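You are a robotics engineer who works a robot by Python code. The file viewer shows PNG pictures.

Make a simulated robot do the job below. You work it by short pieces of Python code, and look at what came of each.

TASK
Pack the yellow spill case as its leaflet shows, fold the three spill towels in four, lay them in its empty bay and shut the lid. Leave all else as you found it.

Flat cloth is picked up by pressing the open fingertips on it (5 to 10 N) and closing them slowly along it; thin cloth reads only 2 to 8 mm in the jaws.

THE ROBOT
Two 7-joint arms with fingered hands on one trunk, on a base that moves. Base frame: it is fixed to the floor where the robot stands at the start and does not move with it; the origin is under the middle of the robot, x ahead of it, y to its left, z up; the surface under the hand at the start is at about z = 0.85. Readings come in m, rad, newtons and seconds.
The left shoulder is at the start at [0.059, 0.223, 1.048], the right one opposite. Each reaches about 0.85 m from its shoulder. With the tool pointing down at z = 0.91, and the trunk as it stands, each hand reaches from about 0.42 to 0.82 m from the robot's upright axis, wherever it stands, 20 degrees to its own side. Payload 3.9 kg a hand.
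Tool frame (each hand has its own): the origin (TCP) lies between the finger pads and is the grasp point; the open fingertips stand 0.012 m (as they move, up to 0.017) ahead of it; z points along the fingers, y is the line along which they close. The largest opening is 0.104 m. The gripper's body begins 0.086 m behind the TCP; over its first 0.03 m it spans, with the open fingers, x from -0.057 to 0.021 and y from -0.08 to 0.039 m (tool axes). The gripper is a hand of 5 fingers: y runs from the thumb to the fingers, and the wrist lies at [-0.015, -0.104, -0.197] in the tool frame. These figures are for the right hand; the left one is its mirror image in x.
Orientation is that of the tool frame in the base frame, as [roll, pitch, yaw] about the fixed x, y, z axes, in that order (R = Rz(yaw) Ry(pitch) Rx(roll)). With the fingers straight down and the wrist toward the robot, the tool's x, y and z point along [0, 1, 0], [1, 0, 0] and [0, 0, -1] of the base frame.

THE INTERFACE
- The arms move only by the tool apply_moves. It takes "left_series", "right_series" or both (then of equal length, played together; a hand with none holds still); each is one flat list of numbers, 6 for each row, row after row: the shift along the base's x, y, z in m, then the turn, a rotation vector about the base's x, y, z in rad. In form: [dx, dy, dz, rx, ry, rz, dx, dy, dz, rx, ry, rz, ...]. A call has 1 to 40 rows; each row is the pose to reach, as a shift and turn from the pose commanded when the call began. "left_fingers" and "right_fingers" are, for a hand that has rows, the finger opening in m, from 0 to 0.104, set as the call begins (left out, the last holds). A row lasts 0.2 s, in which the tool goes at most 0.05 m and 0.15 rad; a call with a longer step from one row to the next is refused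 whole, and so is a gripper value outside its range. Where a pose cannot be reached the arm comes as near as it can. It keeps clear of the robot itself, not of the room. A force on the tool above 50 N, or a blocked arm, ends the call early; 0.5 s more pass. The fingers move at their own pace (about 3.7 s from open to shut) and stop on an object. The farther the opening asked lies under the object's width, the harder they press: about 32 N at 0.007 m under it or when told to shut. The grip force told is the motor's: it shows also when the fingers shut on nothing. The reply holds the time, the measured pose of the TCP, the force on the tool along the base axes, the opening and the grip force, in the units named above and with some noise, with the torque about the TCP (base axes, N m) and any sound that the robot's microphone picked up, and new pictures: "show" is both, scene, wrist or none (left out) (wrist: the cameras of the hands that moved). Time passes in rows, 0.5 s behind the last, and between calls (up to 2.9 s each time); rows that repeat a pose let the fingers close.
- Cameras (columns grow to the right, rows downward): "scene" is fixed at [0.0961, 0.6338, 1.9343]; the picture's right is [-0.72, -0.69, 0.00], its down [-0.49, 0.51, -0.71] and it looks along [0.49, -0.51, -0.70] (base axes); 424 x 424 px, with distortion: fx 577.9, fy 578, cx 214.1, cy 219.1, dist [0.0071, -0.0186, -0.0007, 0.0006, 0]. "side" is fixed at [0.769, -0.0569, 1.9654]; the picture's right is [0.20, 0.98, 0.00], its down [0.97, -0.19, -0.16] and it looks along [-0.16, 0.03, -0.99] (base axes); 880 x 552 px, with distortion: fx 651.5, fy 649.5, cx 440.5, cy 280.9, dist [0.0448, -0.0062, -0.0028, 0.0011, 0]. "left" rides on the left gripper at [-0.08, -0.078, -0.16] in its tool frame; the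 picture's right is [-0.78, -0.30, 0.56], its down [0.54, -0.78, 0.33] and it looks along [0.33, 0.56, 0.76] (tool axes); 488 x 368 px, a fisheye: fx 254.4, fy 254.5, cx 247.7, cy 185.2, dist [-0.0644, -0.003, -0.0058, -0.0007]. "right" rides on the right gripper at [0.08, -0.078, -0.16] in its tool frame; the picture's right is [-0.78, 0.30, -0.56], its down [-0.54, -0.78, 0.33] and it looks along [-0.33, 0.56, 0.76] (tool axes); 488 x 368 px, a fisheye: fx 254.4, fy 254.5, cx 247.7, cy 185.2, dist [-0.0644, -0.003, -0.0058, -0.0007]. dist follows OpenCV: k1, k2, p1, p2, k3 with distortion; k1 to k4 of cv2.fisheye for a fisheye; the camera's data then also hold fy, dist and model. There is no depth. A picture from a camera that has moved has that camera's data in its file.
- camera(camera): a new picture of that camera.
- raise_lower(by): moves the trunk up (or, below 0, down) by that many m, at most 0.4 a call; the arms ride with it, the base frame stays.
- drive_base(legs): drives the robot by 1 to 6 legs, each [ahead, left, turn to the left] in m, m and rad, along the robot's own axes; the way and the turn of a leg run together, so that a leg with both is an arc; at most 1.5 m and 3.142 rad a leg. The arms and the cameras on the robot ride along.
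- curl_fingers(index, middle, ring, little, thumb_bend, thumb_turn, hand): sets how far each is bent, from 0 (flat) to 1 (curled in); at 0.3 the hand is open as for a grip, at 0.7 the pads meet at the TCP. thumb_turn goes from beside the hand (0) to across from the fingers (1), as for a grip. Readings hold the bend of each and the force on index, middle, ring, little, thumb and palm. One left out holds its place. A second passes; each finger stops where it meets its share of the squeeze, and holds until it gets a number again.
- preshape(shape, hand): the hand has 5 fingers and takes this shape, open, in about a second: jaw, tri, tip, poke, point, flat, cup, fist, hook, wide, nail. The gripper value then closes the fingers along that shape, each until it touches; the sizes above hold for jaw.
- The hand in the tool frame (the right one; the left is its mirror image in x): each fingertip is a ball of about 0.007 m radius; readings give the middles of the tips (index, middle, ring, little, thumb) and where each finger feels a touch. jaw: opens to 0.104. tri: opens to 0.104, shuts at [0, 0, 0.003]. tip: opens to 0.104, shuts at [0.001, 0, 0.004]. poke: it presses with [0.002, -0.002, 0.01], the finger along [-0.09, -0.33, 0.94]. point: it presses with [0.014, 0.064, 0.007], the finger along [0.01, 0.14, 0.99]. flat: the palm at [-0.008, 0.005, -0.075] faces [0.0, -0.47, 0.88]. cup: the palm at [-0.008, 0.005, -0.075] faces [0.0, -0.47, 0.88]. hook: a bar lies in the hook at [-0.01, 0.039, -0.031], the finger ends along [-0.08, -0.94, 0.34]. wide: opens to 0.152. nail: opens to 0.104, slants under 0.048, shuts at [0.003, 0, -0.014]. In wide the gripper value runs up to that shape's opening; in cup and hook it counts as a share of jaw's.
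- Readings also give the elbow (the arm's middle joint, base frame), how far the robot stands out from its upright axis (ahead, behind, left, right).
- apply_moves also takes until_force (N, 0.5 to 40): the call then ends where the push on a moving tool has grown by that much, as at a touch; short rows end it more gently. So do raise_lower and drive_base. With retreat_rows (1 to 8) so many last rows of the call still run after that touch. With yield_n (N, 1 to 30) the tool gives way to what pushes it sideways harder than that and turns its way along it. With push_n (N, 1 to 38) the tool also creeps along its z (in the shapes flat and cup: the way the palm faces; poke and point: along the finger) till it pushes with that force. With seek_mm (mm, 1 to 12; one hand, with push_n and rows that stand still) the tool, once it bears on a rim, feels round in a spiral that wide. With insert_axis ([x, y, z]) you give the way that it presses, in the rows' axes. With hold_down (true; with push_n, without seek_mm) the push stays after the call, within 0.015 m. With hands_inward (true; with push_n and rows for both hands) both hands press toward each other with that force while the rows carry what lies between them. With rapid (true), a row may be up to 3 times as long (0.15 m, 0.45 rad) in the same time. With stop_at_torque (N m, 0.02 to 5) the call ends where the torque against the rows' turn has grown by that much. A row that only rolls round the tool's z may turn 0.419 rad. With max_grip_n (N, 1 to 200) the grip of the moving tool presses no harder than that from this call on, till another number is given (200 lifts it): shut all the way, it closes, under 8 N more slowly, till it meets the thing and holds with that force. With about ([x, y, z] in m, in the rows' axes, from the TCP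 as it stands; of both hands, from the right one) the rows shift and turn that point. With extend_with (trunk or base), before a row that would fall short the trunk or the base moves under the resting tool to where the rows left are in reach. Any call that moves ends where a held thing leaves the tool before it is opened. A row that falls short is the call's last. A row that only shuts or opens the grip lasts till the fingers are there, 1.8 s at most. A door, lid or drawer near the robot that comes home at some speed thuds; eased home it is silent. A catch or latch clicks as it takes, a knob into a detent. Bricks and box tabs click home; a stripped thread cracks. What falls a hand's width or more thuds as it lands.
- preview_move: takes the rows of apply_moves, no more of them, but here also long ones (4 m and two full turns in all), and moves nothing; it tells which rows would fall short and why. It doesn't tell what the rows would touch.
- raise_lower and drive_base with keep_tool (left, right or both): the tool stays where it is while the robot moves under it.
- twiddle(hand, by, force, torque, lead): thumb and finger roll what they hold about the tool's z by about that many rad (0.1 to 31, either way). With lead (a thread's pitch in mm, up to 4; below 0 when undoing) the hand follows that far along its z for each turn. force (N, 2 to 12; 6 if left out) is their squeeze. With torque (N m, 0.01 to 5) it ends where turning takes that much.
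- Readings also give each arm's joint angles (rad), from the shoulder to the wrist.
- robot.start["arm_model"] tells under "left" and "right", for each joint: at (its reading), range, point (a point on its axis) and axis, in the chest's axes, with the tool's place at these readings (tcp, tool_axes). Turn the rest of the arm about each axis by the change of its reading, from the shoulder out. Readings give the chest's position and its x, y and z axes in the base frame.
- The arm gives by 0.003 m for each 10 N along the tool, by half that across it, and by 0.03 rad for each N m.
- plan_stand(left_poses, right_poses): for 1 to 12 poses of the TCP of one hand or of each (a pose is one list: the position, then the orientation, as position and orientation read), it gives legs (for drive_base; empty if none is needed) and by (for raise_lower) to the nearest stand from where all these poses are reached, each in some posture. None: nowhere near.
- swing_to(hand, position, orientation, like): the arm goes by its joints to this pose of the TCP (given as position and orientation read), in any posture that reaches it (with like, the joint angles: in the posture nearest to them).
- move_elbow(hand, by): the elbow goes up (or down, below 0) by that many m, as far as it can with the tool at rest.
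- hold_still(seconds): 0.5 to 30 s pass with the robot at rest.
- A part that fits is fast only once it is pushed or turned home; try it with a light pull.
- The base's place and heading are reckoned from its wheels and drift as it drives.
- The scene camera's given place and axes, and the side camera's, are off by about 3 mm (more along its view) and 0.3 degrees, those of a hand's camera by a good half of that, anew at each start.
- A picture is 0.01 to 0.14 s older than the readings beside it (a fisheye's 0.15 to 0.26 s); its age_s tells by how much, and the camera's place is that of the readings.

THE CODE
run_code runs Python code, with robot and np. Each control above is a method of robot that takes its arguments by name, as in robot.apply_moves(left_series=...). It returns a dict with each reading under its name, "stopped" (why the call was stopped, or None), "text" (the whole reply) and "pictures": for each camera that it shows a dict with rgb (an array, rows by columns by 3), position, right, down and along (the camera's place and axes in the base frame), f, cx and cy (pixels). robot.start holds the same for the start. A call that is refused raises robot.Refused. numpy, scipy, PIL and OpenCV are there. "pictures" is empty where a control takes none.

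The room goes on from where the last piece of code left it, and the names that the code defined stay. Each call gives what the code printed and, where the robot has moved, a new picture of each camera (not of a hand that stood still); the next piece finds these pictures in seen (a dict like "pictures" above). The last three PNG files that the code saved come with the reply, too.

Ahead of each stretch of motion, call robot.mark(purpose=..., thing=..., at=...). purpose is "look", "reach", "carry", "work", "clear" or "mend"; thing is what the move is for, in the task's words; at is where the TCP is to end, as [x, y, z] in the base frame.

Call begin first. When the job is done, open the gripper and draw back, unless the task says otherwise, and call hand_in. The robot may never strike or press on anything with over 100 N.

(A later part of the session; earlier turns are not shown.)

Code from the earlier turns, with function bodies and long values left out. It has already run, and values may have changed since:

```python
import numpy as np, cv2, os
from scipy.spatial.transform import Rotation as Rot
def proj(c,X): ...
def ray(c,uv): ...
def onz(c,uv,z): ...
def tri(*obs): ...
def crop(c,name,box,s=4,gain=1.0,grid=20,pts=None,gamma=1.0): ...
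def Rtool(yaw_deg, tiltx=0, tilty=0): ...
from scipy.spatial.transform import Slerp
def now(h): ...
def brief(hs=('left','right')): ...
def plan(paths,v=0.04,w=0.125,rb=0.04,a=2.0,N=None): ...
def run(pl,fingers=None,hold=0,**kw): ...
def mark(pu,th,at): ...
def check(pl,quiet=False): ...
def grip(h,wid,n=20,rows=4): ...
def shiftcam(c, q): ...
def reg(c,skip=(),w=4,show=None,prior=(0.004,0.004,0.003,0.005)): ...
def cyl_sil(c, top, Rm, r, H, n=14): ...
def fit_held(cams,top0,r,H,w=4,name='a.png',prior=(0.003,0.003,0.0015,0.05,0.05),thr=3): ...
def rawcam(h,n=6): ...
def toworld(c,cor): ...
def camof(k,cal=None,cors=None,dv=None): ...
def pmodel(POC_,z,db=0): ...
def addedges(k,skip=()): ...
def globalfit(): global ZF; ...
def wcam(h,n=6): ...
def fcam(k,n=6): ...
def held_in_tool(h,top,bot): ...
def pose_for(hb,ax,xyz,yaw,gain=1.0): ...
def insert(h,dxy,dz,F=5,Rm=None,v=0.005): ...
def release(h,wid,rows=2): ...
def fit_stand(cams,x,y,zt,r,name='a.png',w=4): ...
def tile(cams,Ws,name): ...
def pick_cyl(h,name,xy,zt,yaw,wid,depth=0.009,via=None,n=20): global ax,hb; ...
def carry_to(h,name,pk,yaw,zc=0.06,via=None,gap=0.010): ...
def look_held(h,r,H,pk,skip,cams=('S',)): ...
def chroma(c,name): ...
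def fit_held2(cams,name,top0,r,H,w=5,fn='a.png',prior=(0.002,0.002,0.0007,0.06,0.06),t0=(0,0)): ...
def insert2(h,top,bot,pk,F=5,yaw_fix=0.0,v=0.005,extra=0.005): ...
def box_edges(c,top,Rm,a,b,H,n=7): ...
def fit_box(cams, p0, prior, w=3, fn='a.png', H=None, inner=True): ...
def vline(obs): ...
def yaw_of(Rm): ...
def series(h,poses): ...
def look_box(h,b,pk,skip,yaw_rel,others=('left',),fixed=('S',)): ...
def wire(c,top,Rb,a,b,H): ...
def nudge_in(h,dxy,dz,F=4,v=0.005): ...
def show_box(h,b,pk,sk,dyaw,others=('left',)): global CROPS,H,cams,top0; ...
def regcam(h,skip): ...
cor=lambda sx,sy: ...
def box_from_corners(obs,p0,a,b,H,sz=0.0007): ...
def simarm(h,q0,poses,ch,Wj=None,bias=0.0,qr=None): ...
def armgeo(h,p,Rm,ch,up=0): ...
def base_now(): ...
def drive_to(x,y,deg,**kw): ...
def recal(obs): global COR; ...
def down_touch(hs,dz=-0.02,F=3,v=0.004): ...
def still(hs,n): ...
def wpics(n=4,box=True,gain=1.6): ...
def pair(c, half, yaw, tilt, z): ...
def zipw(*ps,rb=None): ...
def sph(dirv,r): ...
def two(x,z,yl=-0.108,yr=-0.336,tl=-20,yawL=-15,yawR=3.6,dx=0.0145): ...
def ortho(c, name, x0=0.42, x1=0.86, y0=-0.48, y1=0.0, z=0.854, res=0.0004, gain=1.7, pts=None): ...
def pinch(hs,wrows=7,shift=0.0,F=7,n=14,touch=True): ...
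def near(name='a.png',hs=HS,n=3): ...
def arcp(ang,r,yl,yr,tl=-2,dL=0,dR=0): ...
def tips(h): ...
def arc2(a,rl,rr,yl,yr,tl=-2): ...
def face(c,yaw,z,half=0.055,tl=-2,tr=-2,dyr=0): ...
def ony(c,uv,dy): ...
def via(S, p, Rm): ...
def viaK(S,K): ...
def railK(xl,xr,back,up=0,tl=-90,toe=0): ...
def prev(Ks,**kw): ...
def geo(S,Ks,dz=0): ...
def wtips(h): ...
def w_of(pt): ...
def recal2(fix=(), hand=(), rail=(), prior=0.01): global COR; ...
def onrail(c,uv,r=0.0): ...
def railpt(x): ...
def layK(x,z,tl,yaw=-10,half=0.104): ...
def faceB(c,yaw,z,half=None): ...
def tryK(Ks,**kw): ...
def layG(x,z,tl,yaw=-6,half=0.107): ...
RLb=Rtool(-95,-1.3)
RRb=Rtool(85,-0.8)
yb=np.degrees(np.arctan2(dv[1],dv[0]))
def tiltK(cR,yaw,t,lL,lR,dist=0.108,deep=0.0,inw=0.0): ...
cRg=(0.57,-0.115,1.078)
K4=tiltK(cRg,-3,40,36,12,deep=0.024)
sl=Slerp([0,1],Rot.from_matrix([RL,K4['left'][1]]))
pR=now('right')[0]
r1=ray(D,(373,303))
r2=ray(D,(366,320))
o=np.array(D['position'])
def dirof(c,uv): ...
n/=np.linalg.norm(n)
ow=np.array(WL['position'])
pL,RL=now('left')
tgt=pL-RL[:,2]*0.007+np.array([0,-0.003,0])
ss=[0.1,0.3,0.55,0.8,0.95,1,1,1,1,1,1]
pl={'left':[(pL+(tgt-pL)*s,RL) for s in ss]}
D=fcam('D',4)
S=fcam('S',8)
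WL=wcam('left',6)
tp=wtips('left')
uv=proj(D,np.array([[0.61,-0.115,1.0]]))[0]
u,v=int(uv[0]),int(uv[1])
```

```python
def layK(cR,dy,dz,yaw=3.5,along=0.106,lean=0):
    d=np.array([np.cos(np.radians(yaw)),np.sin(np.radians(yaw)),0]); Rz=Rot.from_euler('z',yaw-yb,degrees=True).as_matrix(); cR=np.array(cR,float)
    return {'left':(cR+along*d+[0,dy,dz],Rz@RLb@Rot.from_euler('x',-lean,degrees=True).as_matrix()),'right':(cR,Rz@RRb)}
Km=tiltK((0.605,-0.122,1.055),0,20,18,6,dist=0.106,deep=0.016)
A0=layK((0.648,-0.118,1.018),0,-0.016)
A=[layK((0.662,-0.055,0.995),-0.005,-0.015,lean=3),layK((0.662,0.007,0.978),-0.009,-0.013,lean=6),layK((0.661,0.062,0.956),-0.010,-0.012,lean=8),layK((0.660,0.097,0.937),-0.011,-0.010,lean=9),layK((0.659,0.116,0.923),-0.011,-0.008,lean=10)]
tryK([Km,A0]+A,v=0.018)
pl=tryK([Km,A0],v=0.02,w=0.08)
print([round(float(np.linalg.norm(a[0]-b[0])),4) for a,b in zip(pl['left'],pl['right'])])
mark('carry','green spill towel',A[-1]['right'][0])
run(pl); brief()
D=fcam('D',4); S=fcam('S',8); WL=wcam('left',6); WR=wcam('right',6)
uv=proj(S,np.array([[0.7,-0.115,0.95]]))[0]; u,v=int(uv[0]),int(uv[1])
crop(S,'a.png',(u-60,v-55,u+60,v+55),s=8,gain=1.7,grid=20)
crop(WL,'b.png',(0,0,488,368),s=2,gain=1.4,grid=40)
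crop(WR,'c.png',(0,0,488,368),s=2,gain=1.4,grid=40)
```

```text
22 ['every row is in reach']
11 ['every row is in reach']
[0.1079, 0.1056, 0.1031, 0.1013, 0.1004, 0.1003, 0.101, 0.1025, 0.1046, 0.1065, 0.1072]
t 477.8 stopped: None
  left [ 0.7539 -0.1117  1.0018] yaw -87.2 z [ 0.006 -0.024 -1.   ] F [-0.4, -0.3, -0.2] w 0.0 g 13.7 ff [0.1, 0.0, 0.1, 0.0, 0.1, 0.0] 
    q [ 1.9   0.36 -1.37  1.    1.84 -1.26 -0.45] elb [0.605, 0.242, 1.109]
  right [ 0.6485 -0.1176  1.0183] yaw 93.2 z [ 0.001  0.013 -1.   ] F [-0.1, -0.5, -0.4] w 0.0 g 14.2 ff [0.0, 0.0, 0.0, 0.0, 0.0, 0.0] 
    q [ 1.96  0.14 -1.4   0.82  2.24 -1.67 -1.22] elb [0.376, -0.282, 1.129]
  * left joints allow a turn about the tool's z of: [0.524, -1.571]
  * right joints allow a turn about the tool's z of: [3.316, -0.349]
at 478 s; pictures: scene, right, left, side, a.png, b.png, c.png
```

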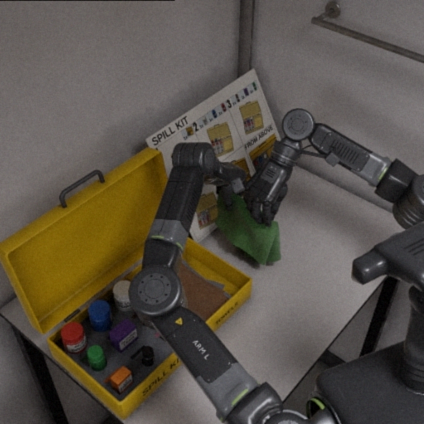

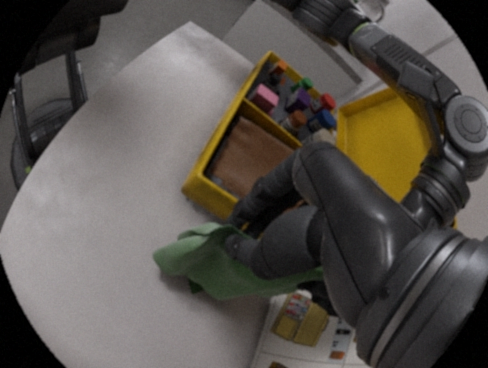

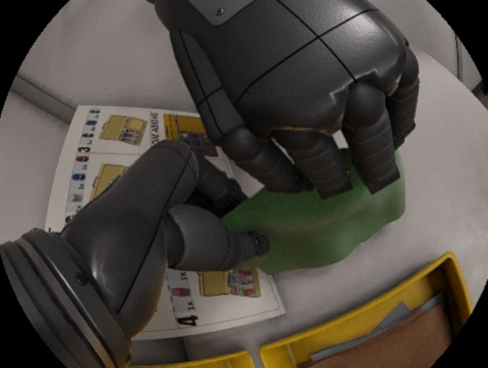

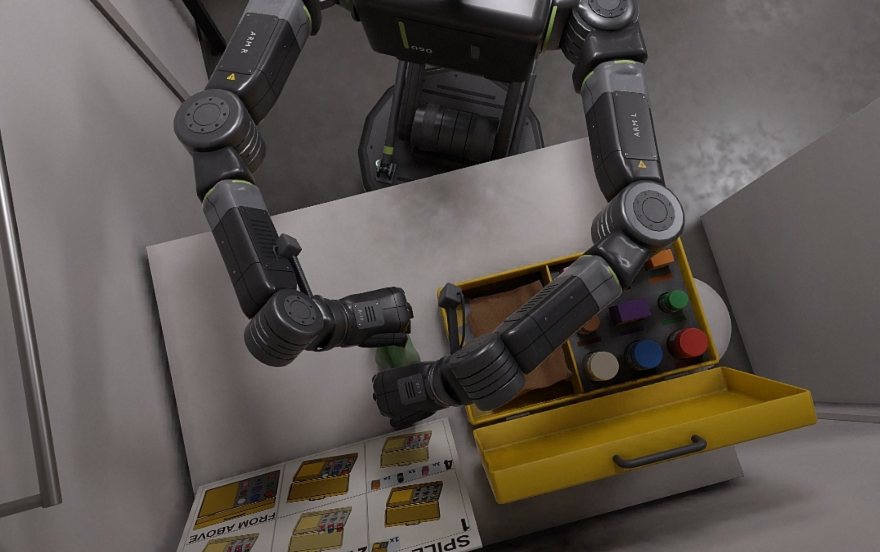

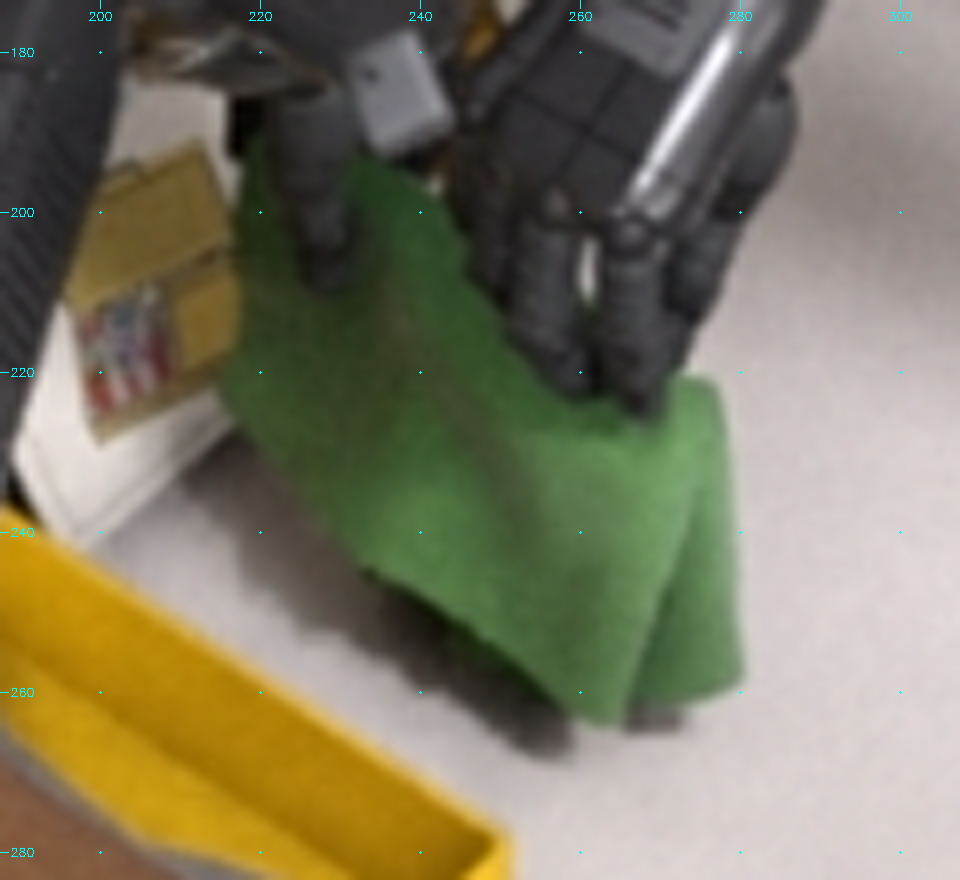

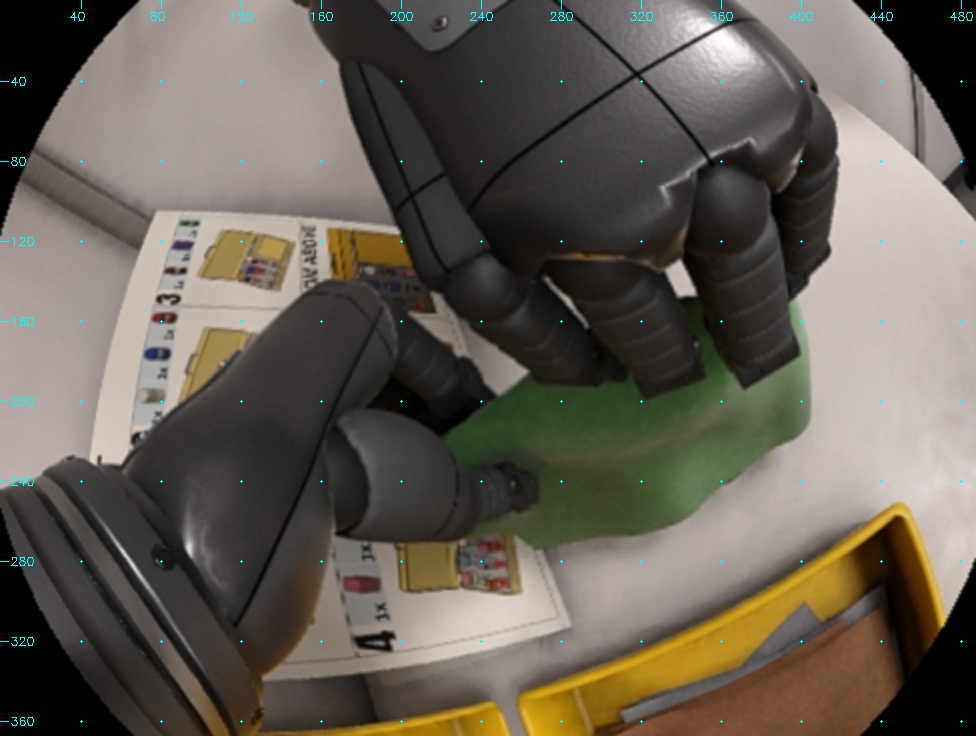

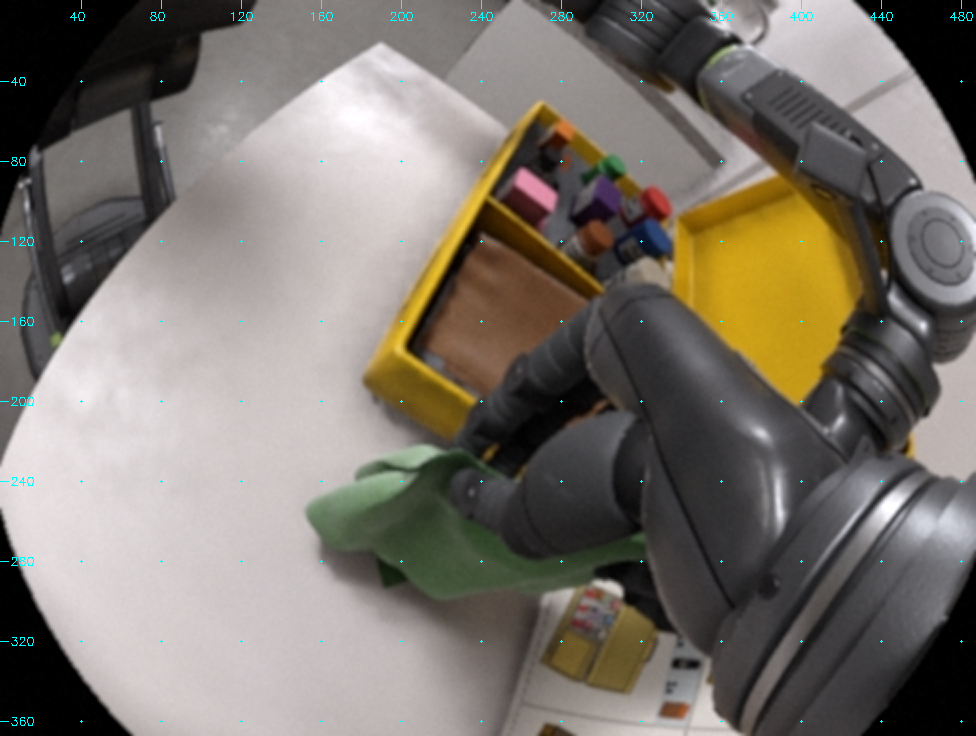

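```python
S=fcam('S',14); WL=wcam('left',10); WR=wcam('right',12)
crop(S,'a.png',(200,180,295,280),s=9,gain=2.2,grid=10,gamma=0.8)
crop(WR,'c.png',(140,210,340,320),s=5,gain=2.0,grid=20,gamma=0.8)
crop(WL,'b.png',(210,140,420,300),s=5,gain=2.0,grid=20,gamma=0.8)
print('outer +y far',tri((S,(215,222)),(WL,(268,272))))
print('near -y',tri((S,(280,259)),(WR,(153,256))))
print('near +y',tri((S,(263,264)),(WR,(178,235))))
for z in (0.853,0.87,0.885): print(z,onz(WR,(192,293),z), proj(S,np.array([onz(WR,(192,293),z)]).reshape(-1,3)))
```

```text
outer +y far (array([ 0.7937, -0.0998,  0.9191]), [0.0008, 0.0008])
near -y (array([ 0.6191, -0.1426,  0.8844]), [0.001, 0.001])
near +y (array([ 0.6358, -0.1014,  0.8855]), [0.0009, 0.0009])
0.853 [ 0.6958 -0.1535  0.853 ] [[257.7667 248.8391]]
0.87 [ 0.6895 -0.1561  0.87  ] [[260.7277 245.0232]]
0.885 [ 0.6839 -0.1583  0.885 ] [[263.3876 241.5955]]
at 478 s; pictures: a.png, c.png, b.png
```

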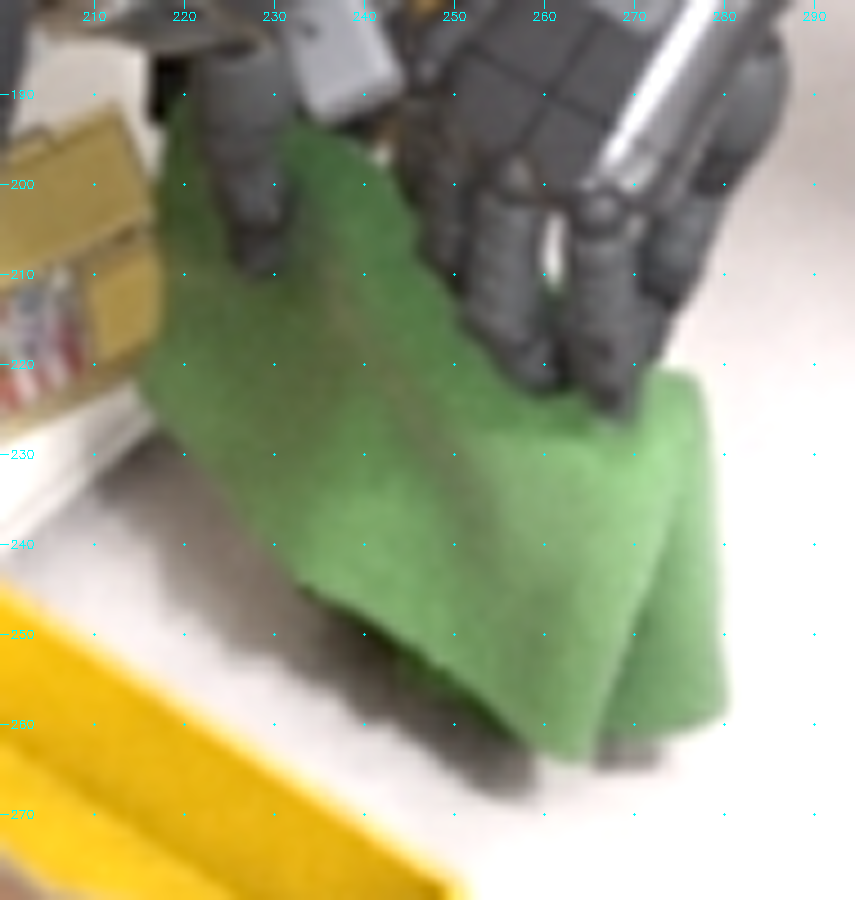

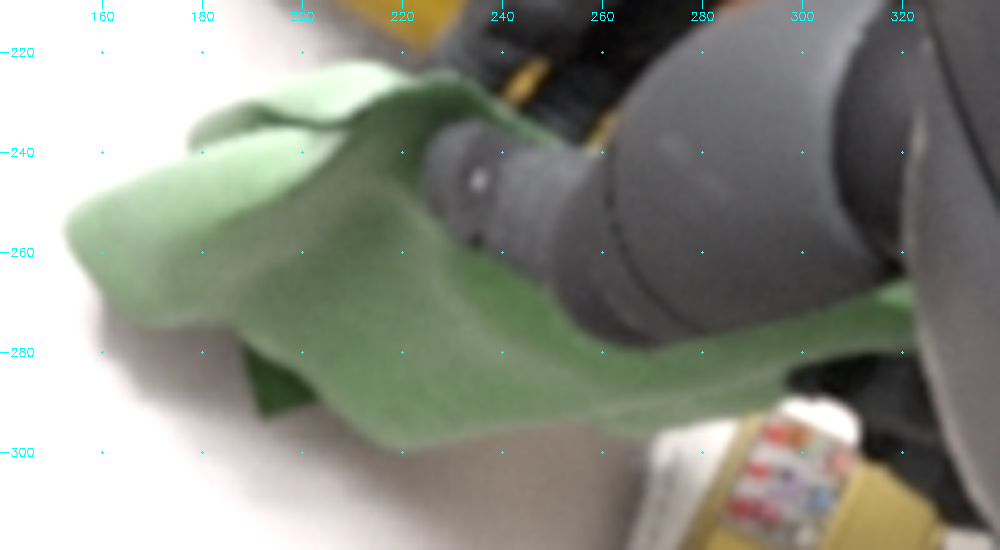

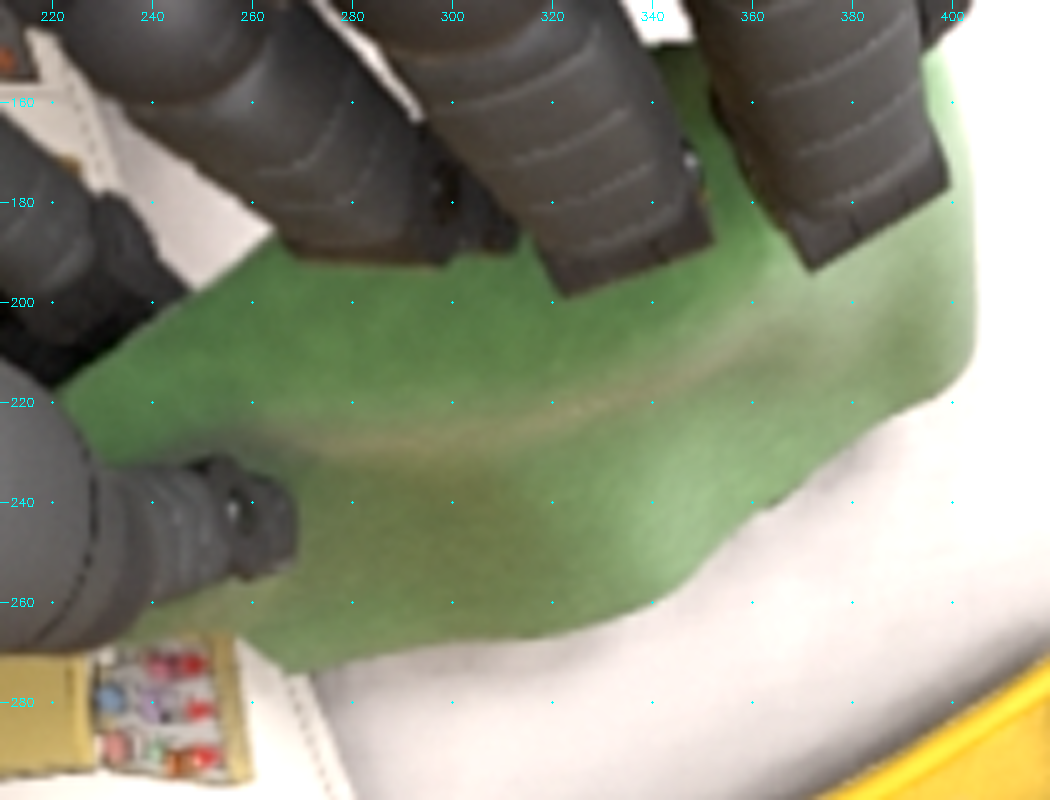

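```python
def prevp(paths,**kw):
    pl=plan(paths,**({'v':0.035,'w':0.12}|kw))
    r=robot.preview_move(**{h+'_series':series(h,p) for h,p in pl.items()})
    print(len(next(iter(pl.values()))),[ln[:260] for ln in r['text'].split('\n') if 'fingertips at' not in ln]); return pl
Sb=base_now(); print(Sb)
for yw,cR in [(0,(0.62,-0.20,1.075)),(-10,(0.62,-0.20,1.075)),(0,(0.65,-0.18,1.075))]:
    u=np.array([-np.sin(np.radians(yw)),np.cos(np.radians(yw)),0]); cR=np.array(cR)
    Rg=(cR,Rtool(yw,-5,30)); Lp=(cR+0.135*u+[0,0,-0.055],Rtool(yw,-5,-50)); Lg=(cR+0.065*u+[0,0,-0.105],Rtool(yw,-5,-55))
    pathR=[(np.array([0.645,-0.125,1.05]),Rtool(88,-2,3)),(np.array([0.635,-0.17,1.075]),Rtool(50,-4,20)),Rg]
    pathL=[(np.array([0.757,-0.09,1.06]),Rtool(-82,-2,0)),(np.array([0.73,-0.02,1.07]),Rtool(-45,-4,-25)),Lp]
    pl=prevp({'left':pathL,'right':pathR})
    geo((Sb[0],Sb[1],Sb[2]),[{'left':Lp,'right':Rg},{'left':Lg,'right':Rg}])
    prev([{h:pl[h][i] for h in pl} for i in range(2,len(pl['left']),3)]+[{'left':Lp,'right':Rg},{'left':Lg,'right':Rg},
      {'left':(cR+0.115*u,Rtool(yw,-5,-22)),'right':(cR,Rtool(yw,-5,30))},
      {'left':(np.array([0.54,0.11,1.04]),Rtool(3.5,-5,-20)),'right':(np.array([0.545,-0.005,1.03]),Rtool(3.5,-5,25))},
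      {'left':(np.array([0.70,0.12,1.0]),Rtool(3.5,-10,-20)),'right':(np.array([0.69,0.005,0.99]),Rtool(3.5,-10,25))},
      {'left':(np.array([0.785,0.125,0.935]),Rtool(3.5,-12,-18)),'right':(np.array([0.775,0.01,0.935]),Rtool(3.5,-12,20))}])
```

```text
[ 0.1361  0.0962 -0.4185]
18 ['every row is in reach']
 l d=0.389 E=[0.51 0.39 1.09] bend=62 | r d=0.399 E=[ 0.24 -0.44  1.15] bend=56 |
 l d=0.421 E=[0.52 0.33 1.06] bend=57 | r d=0.399 E=[ 0.24 -0.44  1.15] bend=56 |
['left hand would fall short: row 10 (row 10: joint 4 at its end (1 is at the shoulder); short by 0.007 m and 0.0 rad; another posture of the arm reaches the last pose; with extend_with the robot looks for a place from which the rows are in reach)']
18 ['every row is in reach']
 l d=0.422 E=[0.51 0.4  1.09] bend=47 | r d=0.376 E=[ 0.23 -0.44  1.15] bend=57 |
 l d=0.440 E=[0.52 0.35 1.06] bend=43 | r d=0.376 E=[ 0.23 -0.44  1.15] bend=57 |
['left hand would fall short: row 10 (row 10: joint 4 at its end (1 is at the shoulder); short by 0.008 m and 0.0 rad; another posture of the arm reaches the last pose; with extend_with the robot looks for a place from which the rows are in reach)']
18 ['every row is in reach']
 l d=0.402 E=[0.51 0.41 1.09] bend=57 | r d=0.414 E=[ 0.27 -0.43  1.15] bend=56 |
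 l d=0.430 E=[0.52 0.35 1.06] bend=52 | r d=0.414 E=[ 0.27 -0.43  1.15] bend=56 |
['left hand would fall short: row 10 (row 10: joint 4 at its end (1 is at the shoulder); short by 0.007 m and 0.0 rad; another posture of the arm reaches the last pose; with extend_with the robot looks for a place from which the rows are in reach)']
at 478 s; pictures: scene, side
```

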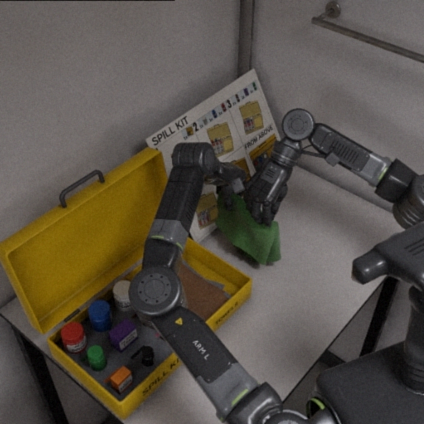

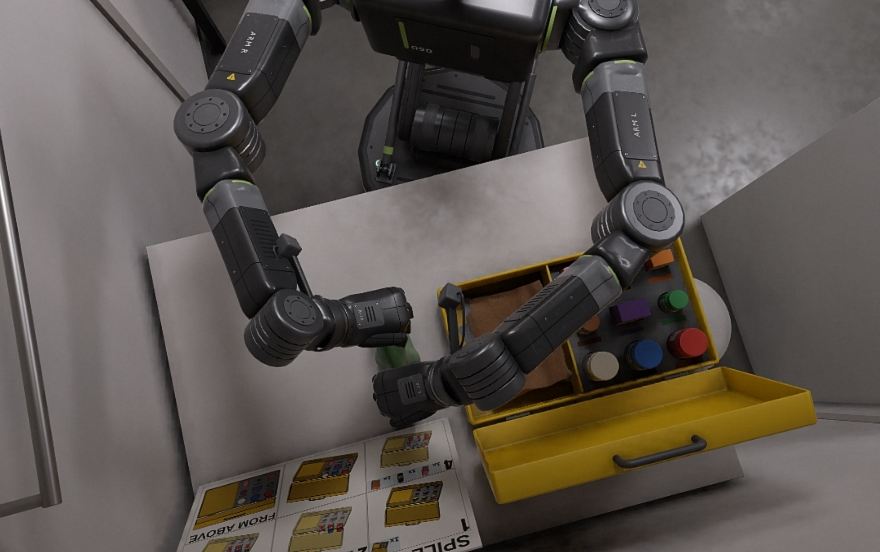

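```python
cRh=np.array([0.595,-0.165,1.09]); u=np.array([0,1.,0])
Rg=(cRh,Rtool(0,-5,30)); Lp=(cRh+0.145*u+[0.0,0,-0.06],Rtool(0,-5,-50))
pathR=[(np.array([0.642,-0.122,1.055]),Rtool(88,-2,3)),(np.array([0.62,-0.15,1.088]),Rtool(50,-4,20)),Rg]
pathL=[(np.array([0.76,-0.10,1.06]),Rtool(-83,-2,0)),(np.array([0.725,-0.015,1.085]),Rtool(-45,-4,-25)),Lp]
pl=prevp({'left':pathL,'right':pathR},v=0.03,w=0.11)
# let the left fingers open a little before they leave
pl={h:[now(h)]*3+list(p) for h,p in pl.items()}
camL=lambda K:K[0]+K[1]@np.array([-0.08,-0.078,-0.16]); camR=lambda K:K[0]+K[1]@np.array([0.08,-0.078,-0.16])
print([round(float(np.linalg.norm(camL(a)-camR(b))),3) for a,b in zip(pl['left'],pl['right'])])
assert check(pl)
mark('mend','green spill towel',Lp[0])
run(pl,{'left':0.07},hold=2); brief()
D=fcam('D',4); S=fcam('S',8); WL=wcam('left',6); WR=wcam('right',6)
uv=proj(S,np.array([[0.6,-0.15,0.99]]))[0]; u_,v_=int(uv[0]),int(uv[1])
crop(S,'a.png',(u_-60,v_-55,u_+60,v_+55),s=8,gain=1.7,grid=20)
crop(WL,'b.png',(0,0,488,368),s=2,gain=1.4,grid=40)
crop(WR,'c.png',(0,0,488,368),s=2,gain=1.4,grid=40)
```

```text
19 ['every row is in reach']
[0.195, 0.195, 0.195, 0.196, 0.201, 0.209, 0.217, 0.226, 0.235, 0.244, 0.252, 0.258, 0.261, 0.261, 0.257, 0.252, 0.246, 0.241, 0.236, 0.232, 0.23, 0.229]
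preview 22 rows: ['every row is in reach']
t 483.7 stopped: None
  left [ 0.594  -0.0203  1.0307] yaw 4.0 z [ 0.087 -0.763 -0.64 ] F [0.0, -0.1, -0.4] w 0.069 g 0.1 ff [0.0, 0.0, 0.1, 0.1, 0.1, 0.1] 
    q [ 2.03  0.9  -1.49  2.44  0.89 -1.34  2.43] elb [0.576, 0.417, 1.116]
  right [ 0.5946 -0.1655  1.0904] yaw -2.4 z [ 0.085  0.495 -0.865] F [0.0, -0.7, -0.4] w 0.0 g 14.2 ff [0.1, 0.1, 0.0, 0.0, 0.1, 0.0] 
    q [ 2.33  0.76 -1.76  1.72  1.99 -0.87  0.75] elb [0.201, -0.405, 1.189]
  * left joints allow a turn about the tool's z of: [6.283, -0.873]
  * right joints allow a turn about the tool's z of: [2.269, -2.094]
at 484 s; pictures: scene, right, left, side, a.png, b.png, c.png
```

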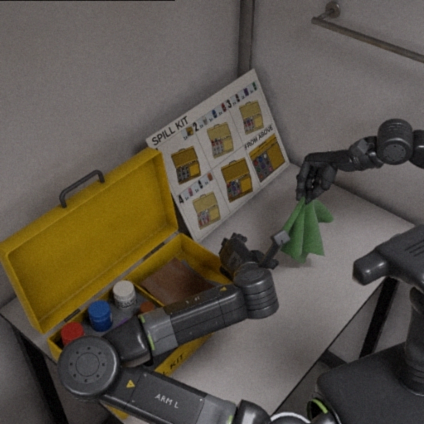

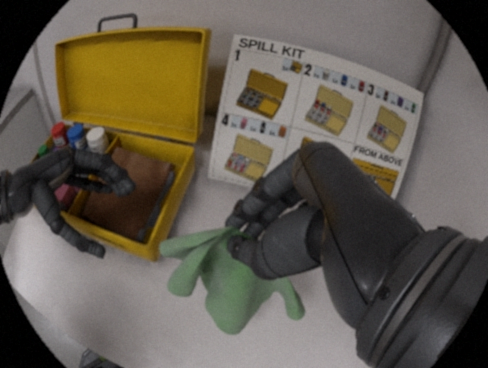

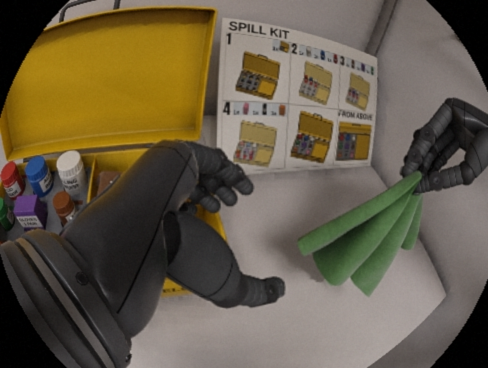

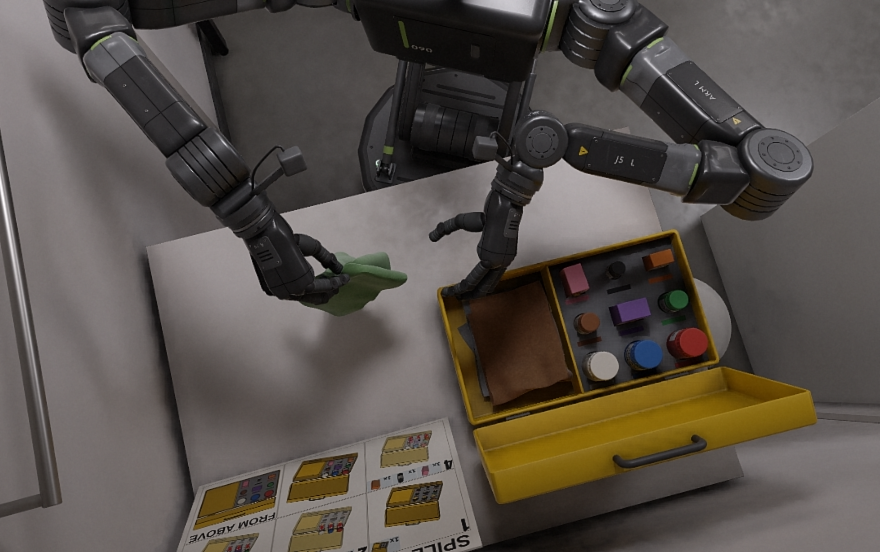

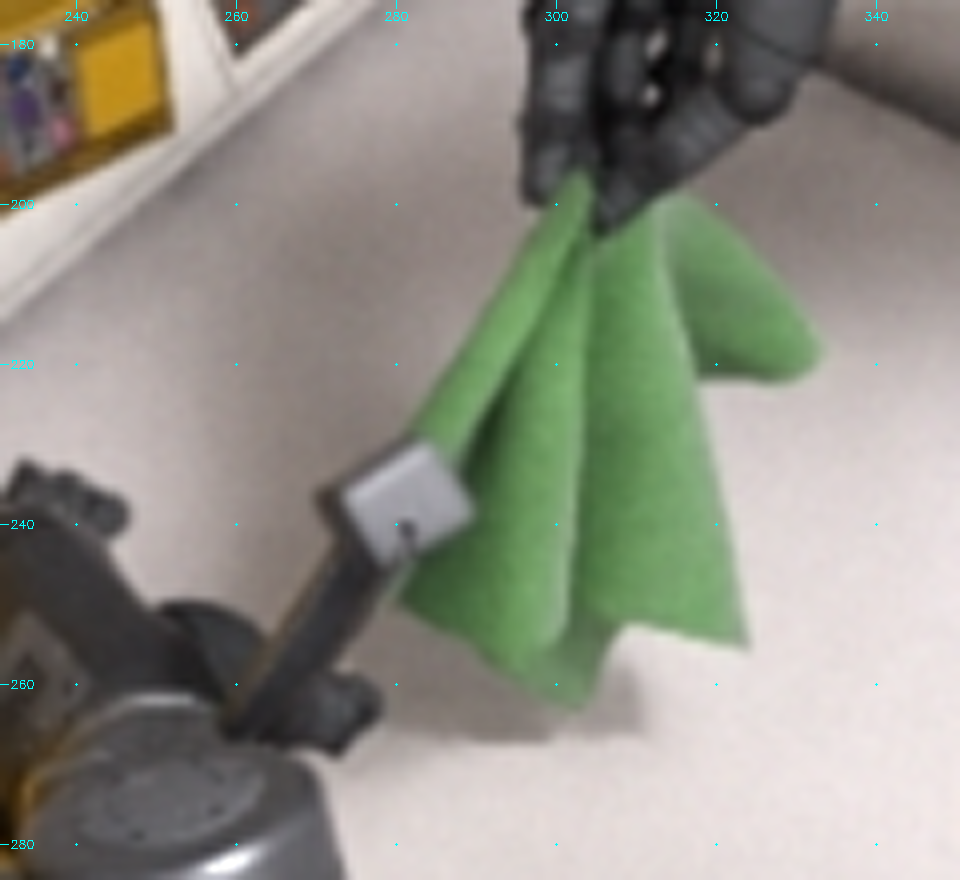

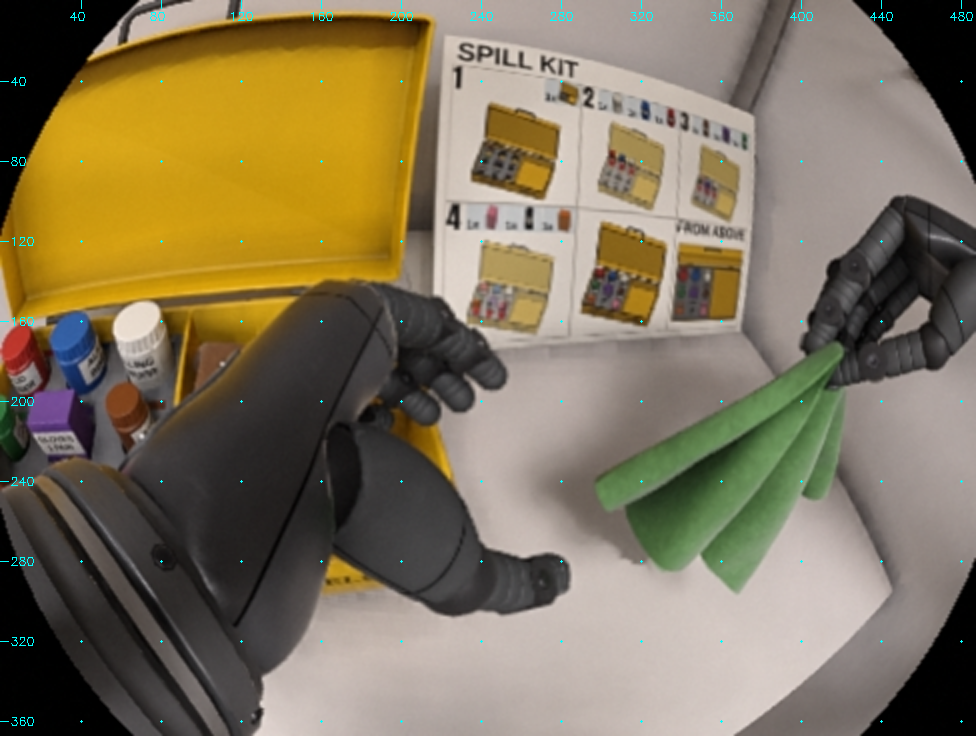

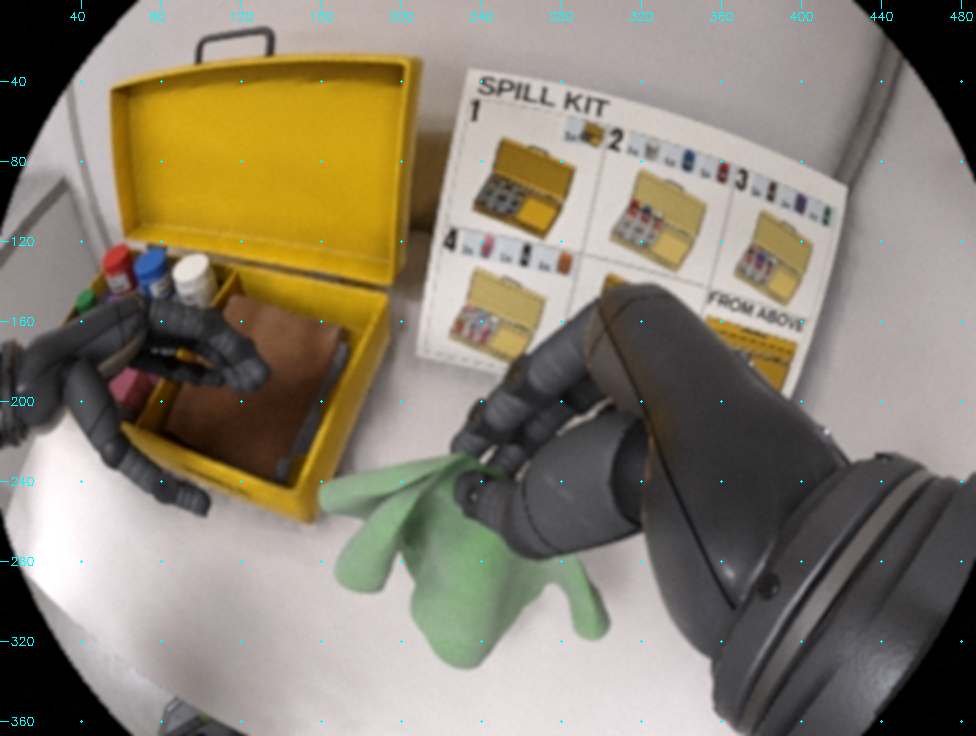

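```python
D=fcam('D',8); WL=wcam('left',10); WR=wcam('right',10)
crop(WL,'a.png',(280,155,440,310),s=6,gain=1.6,grid=10)
crop(WR,'b.png',(145,205,320,345),s=6,gain=1.5,grid=10)
crop(D,'c.png',(300,235,430,330),s=8,gain=1.4,grid=10)
```

```text
at 484 s; pictures: a.png, b.png, c.png
```

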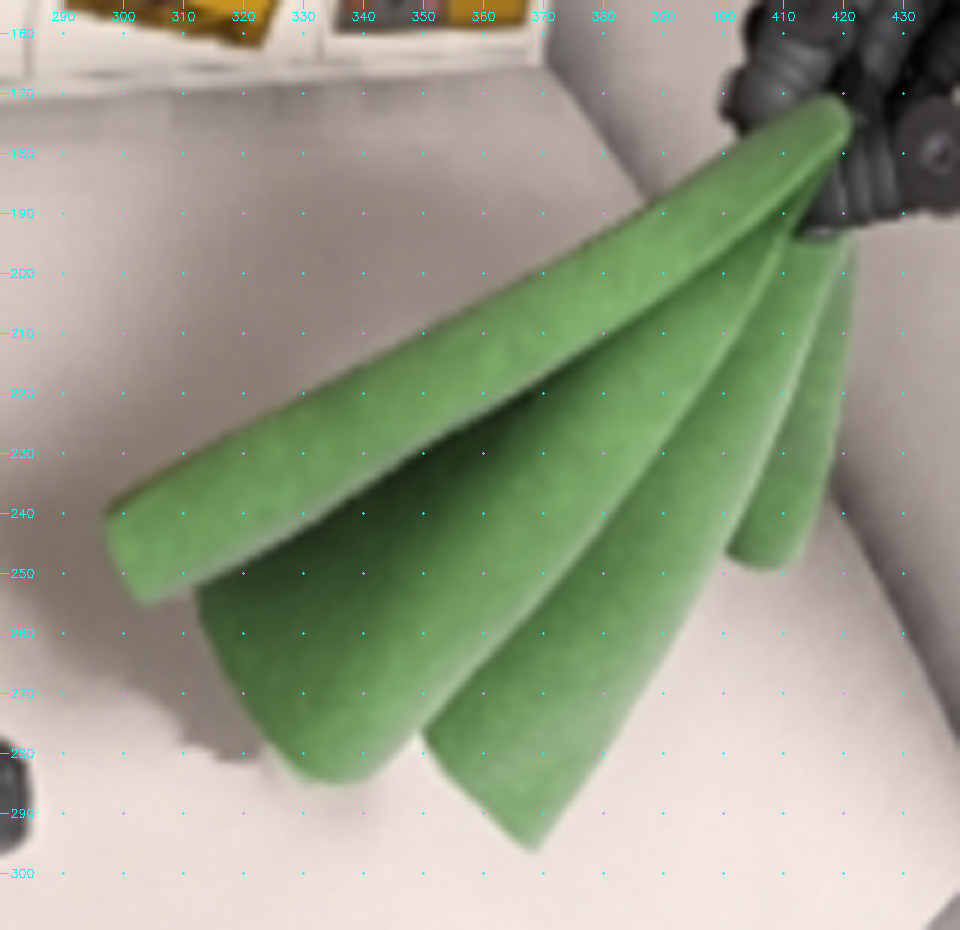

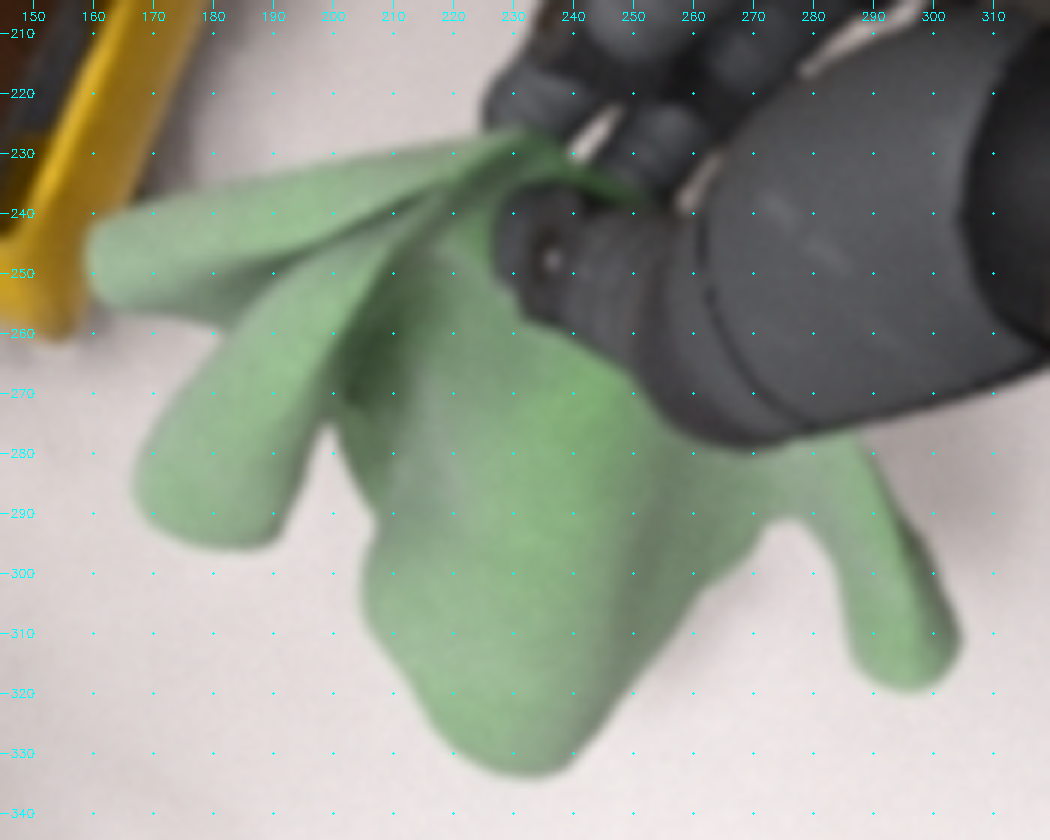

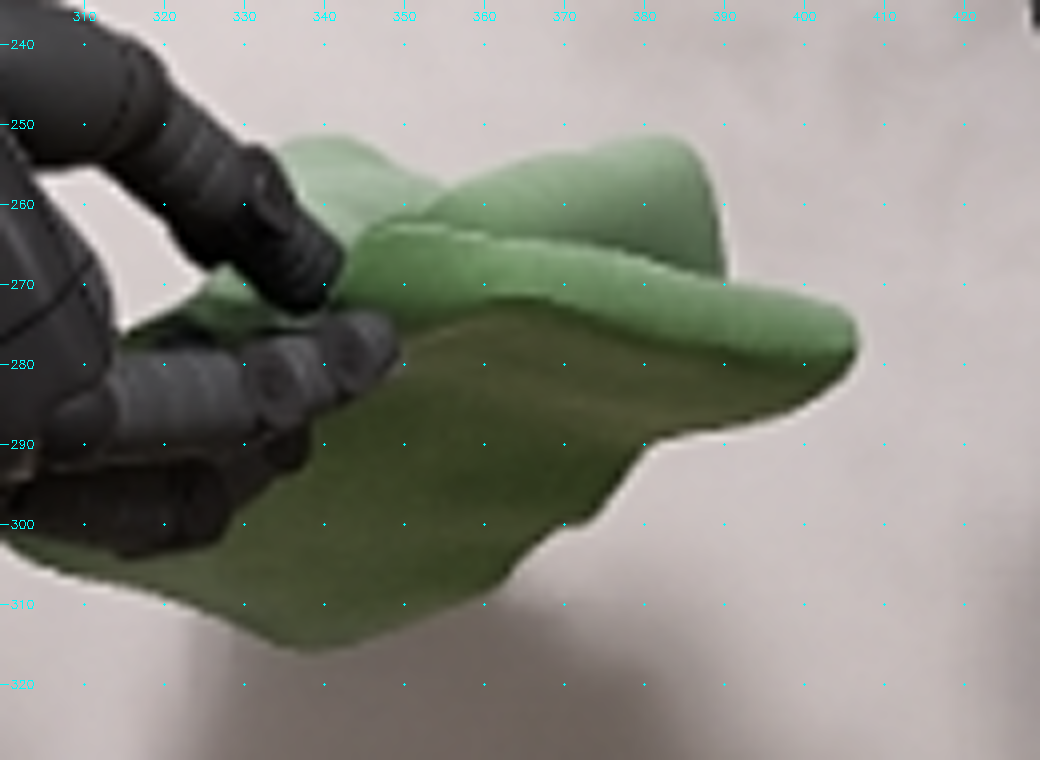

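```python
pR=now('right')[0]
def T(*obs):
    P,e=tri(*obs); print(P,e,'dist',np.linalg.norm(P-pR).round(3),'off',(P-pR).round(3)); return P
print('N1'); N1=T((WL,(300,248)),(WR,(159,249)),(D,(407,277)))
print('N2'); N2=T((WL,(335,285)),(WR,(172,292)),(D,(385,252)))
print('closed corner'); C0=T((WL,(418,172)),(D,(349,264)))
print('outer corner near flap'); T((WL,(368,296)),(S,(324,255))); T((WL,(368,296)),(WR,(232,334)),(D,(341,252)))
print('crease far end'); T((WL,(408,250)),(WR,(297,319)),(S,(331,220)))
print('N2 valley'); T((WL,(313,256)),(S,(281,250)))
print(onz(S,(303,263),0.91), onz(D,(362,308),0.91), onz(D,(338,316),0.93))
```

```text
N1
[ 0.5936 -0.0757  0.992 ] [0.0027, 0.0022, 0.0036] dist 0.133 off [-0.001  0.09  -0.098]
N2
[ 0.5491 -0.1044  0.9839] [0.0021, 0.0031, 0.0048] dist 0.131 off [-0.045  0.061 -0.107]
closed corner
[ 0.5842 -0.1449  1.1065] [0.0002, 0.0002] dist 0.028 off [-0.01   0.021  0.016]
outer corner near flap
[ 0.5281 -0.1871  0.9339] [0.0005, 0.0005] dist 0.171 off [-0.066 -0.022 -0.157]
[ 0.527  -0.1791  0.9421] [0.001, 0.0077, 0.0084] dist 0.164 off [-0.068 -0.014 -0.148]
crease far end
[ 0.5599 -0.2519  0.9793] [0.0016, 0.0013, 0.0027] dist 0.145 off [-0.035 -0.086 -0.111]
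N2 valley
[ 0.5934 -0.107   0.9646] [0.001, 0.001] dist 0.139 off [-0.001  0.058 -0.126]
[ 0.5587 -0.1516  0.91  ] [ 0.6184 -0.1565  0.91  ] [ 0.6266 -0.1945  0.93  ]
at 484 s; pictures: none, as the robot has not moved
```

```python
e=(N1+N2)/2-C0; e/=np.linalg.norm(e); c=N1-N2; c/=np.linalg.norm(c); a=-np.cross(c,e); a/=np.linalg.norm(a); print(e,c,a)
RLg=Rtool(32,0,-56); print(RLg.round(2))
M=(N1+N2)/2-0.021*e; G=M+0.012*a
pathL=[(M-0.045*RLg[:,2],Rtool(28,-1,-55)),(G,RLg)]
pl=prevp({'left':pathL},v=0.014,w=0.09,rb=0.02)
assert check(pl)
mark('mend','green spill towel',G)
run(pl,{'left':0.092}); brief()
D=fcam('D',6); WL=wcam('left',8); WR=wcam('right',8)
tp=np.vstack([wtips('left'),now('left')[0]])
crop(WL,'a.png',(150,120,420,330),s=4,gain=1.6,grid=20,pts=proj(WL,tp))
crop(WR,'b.png',(90,170,320,345),s=4,gain=1.5,grid=20,pts=proj(WR,tp))
crop(D,'c.png',(310,200,450,330),s=7,gain=1.4,grid=10,pts=proj(D,tp))
```

```text
[-0.0979  0.4179 -0.9032] [0.8307 0.5358 0.1512] [ 0.5471 -0.7355 -0.3996]
[[-0.3   0.85  0.44]
 [ 0.47  0.53 -0.7 ]
 [-0.83  0.   -0.56]]
11 ['left hand would fall short: row 7, 8 (row 7: joint 6, 7 at its end (1 is at the shoulder); short by 0.005 m and 0.017 rad; another posture of the arm reaches the last pose; with extend_with the robot looks for a place from which the rows are in reach)']
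preview 11 rows: ['left hand would fall short: row 7, 8 (row 7: joint 6, 7 at its end (1 is at the shoulder); short by 0.005 m and 0.017 rad; another posture of the arm reaches the last pose; with extend_with the robot looks for a place from which the rows are in reach)']
Traceback (most recent call last):
  File "code158", line 6, in <module>
    assert check(pl)
           ~~~~~^^^^
AssertionError
at 484 s; pictures: scene, side
```

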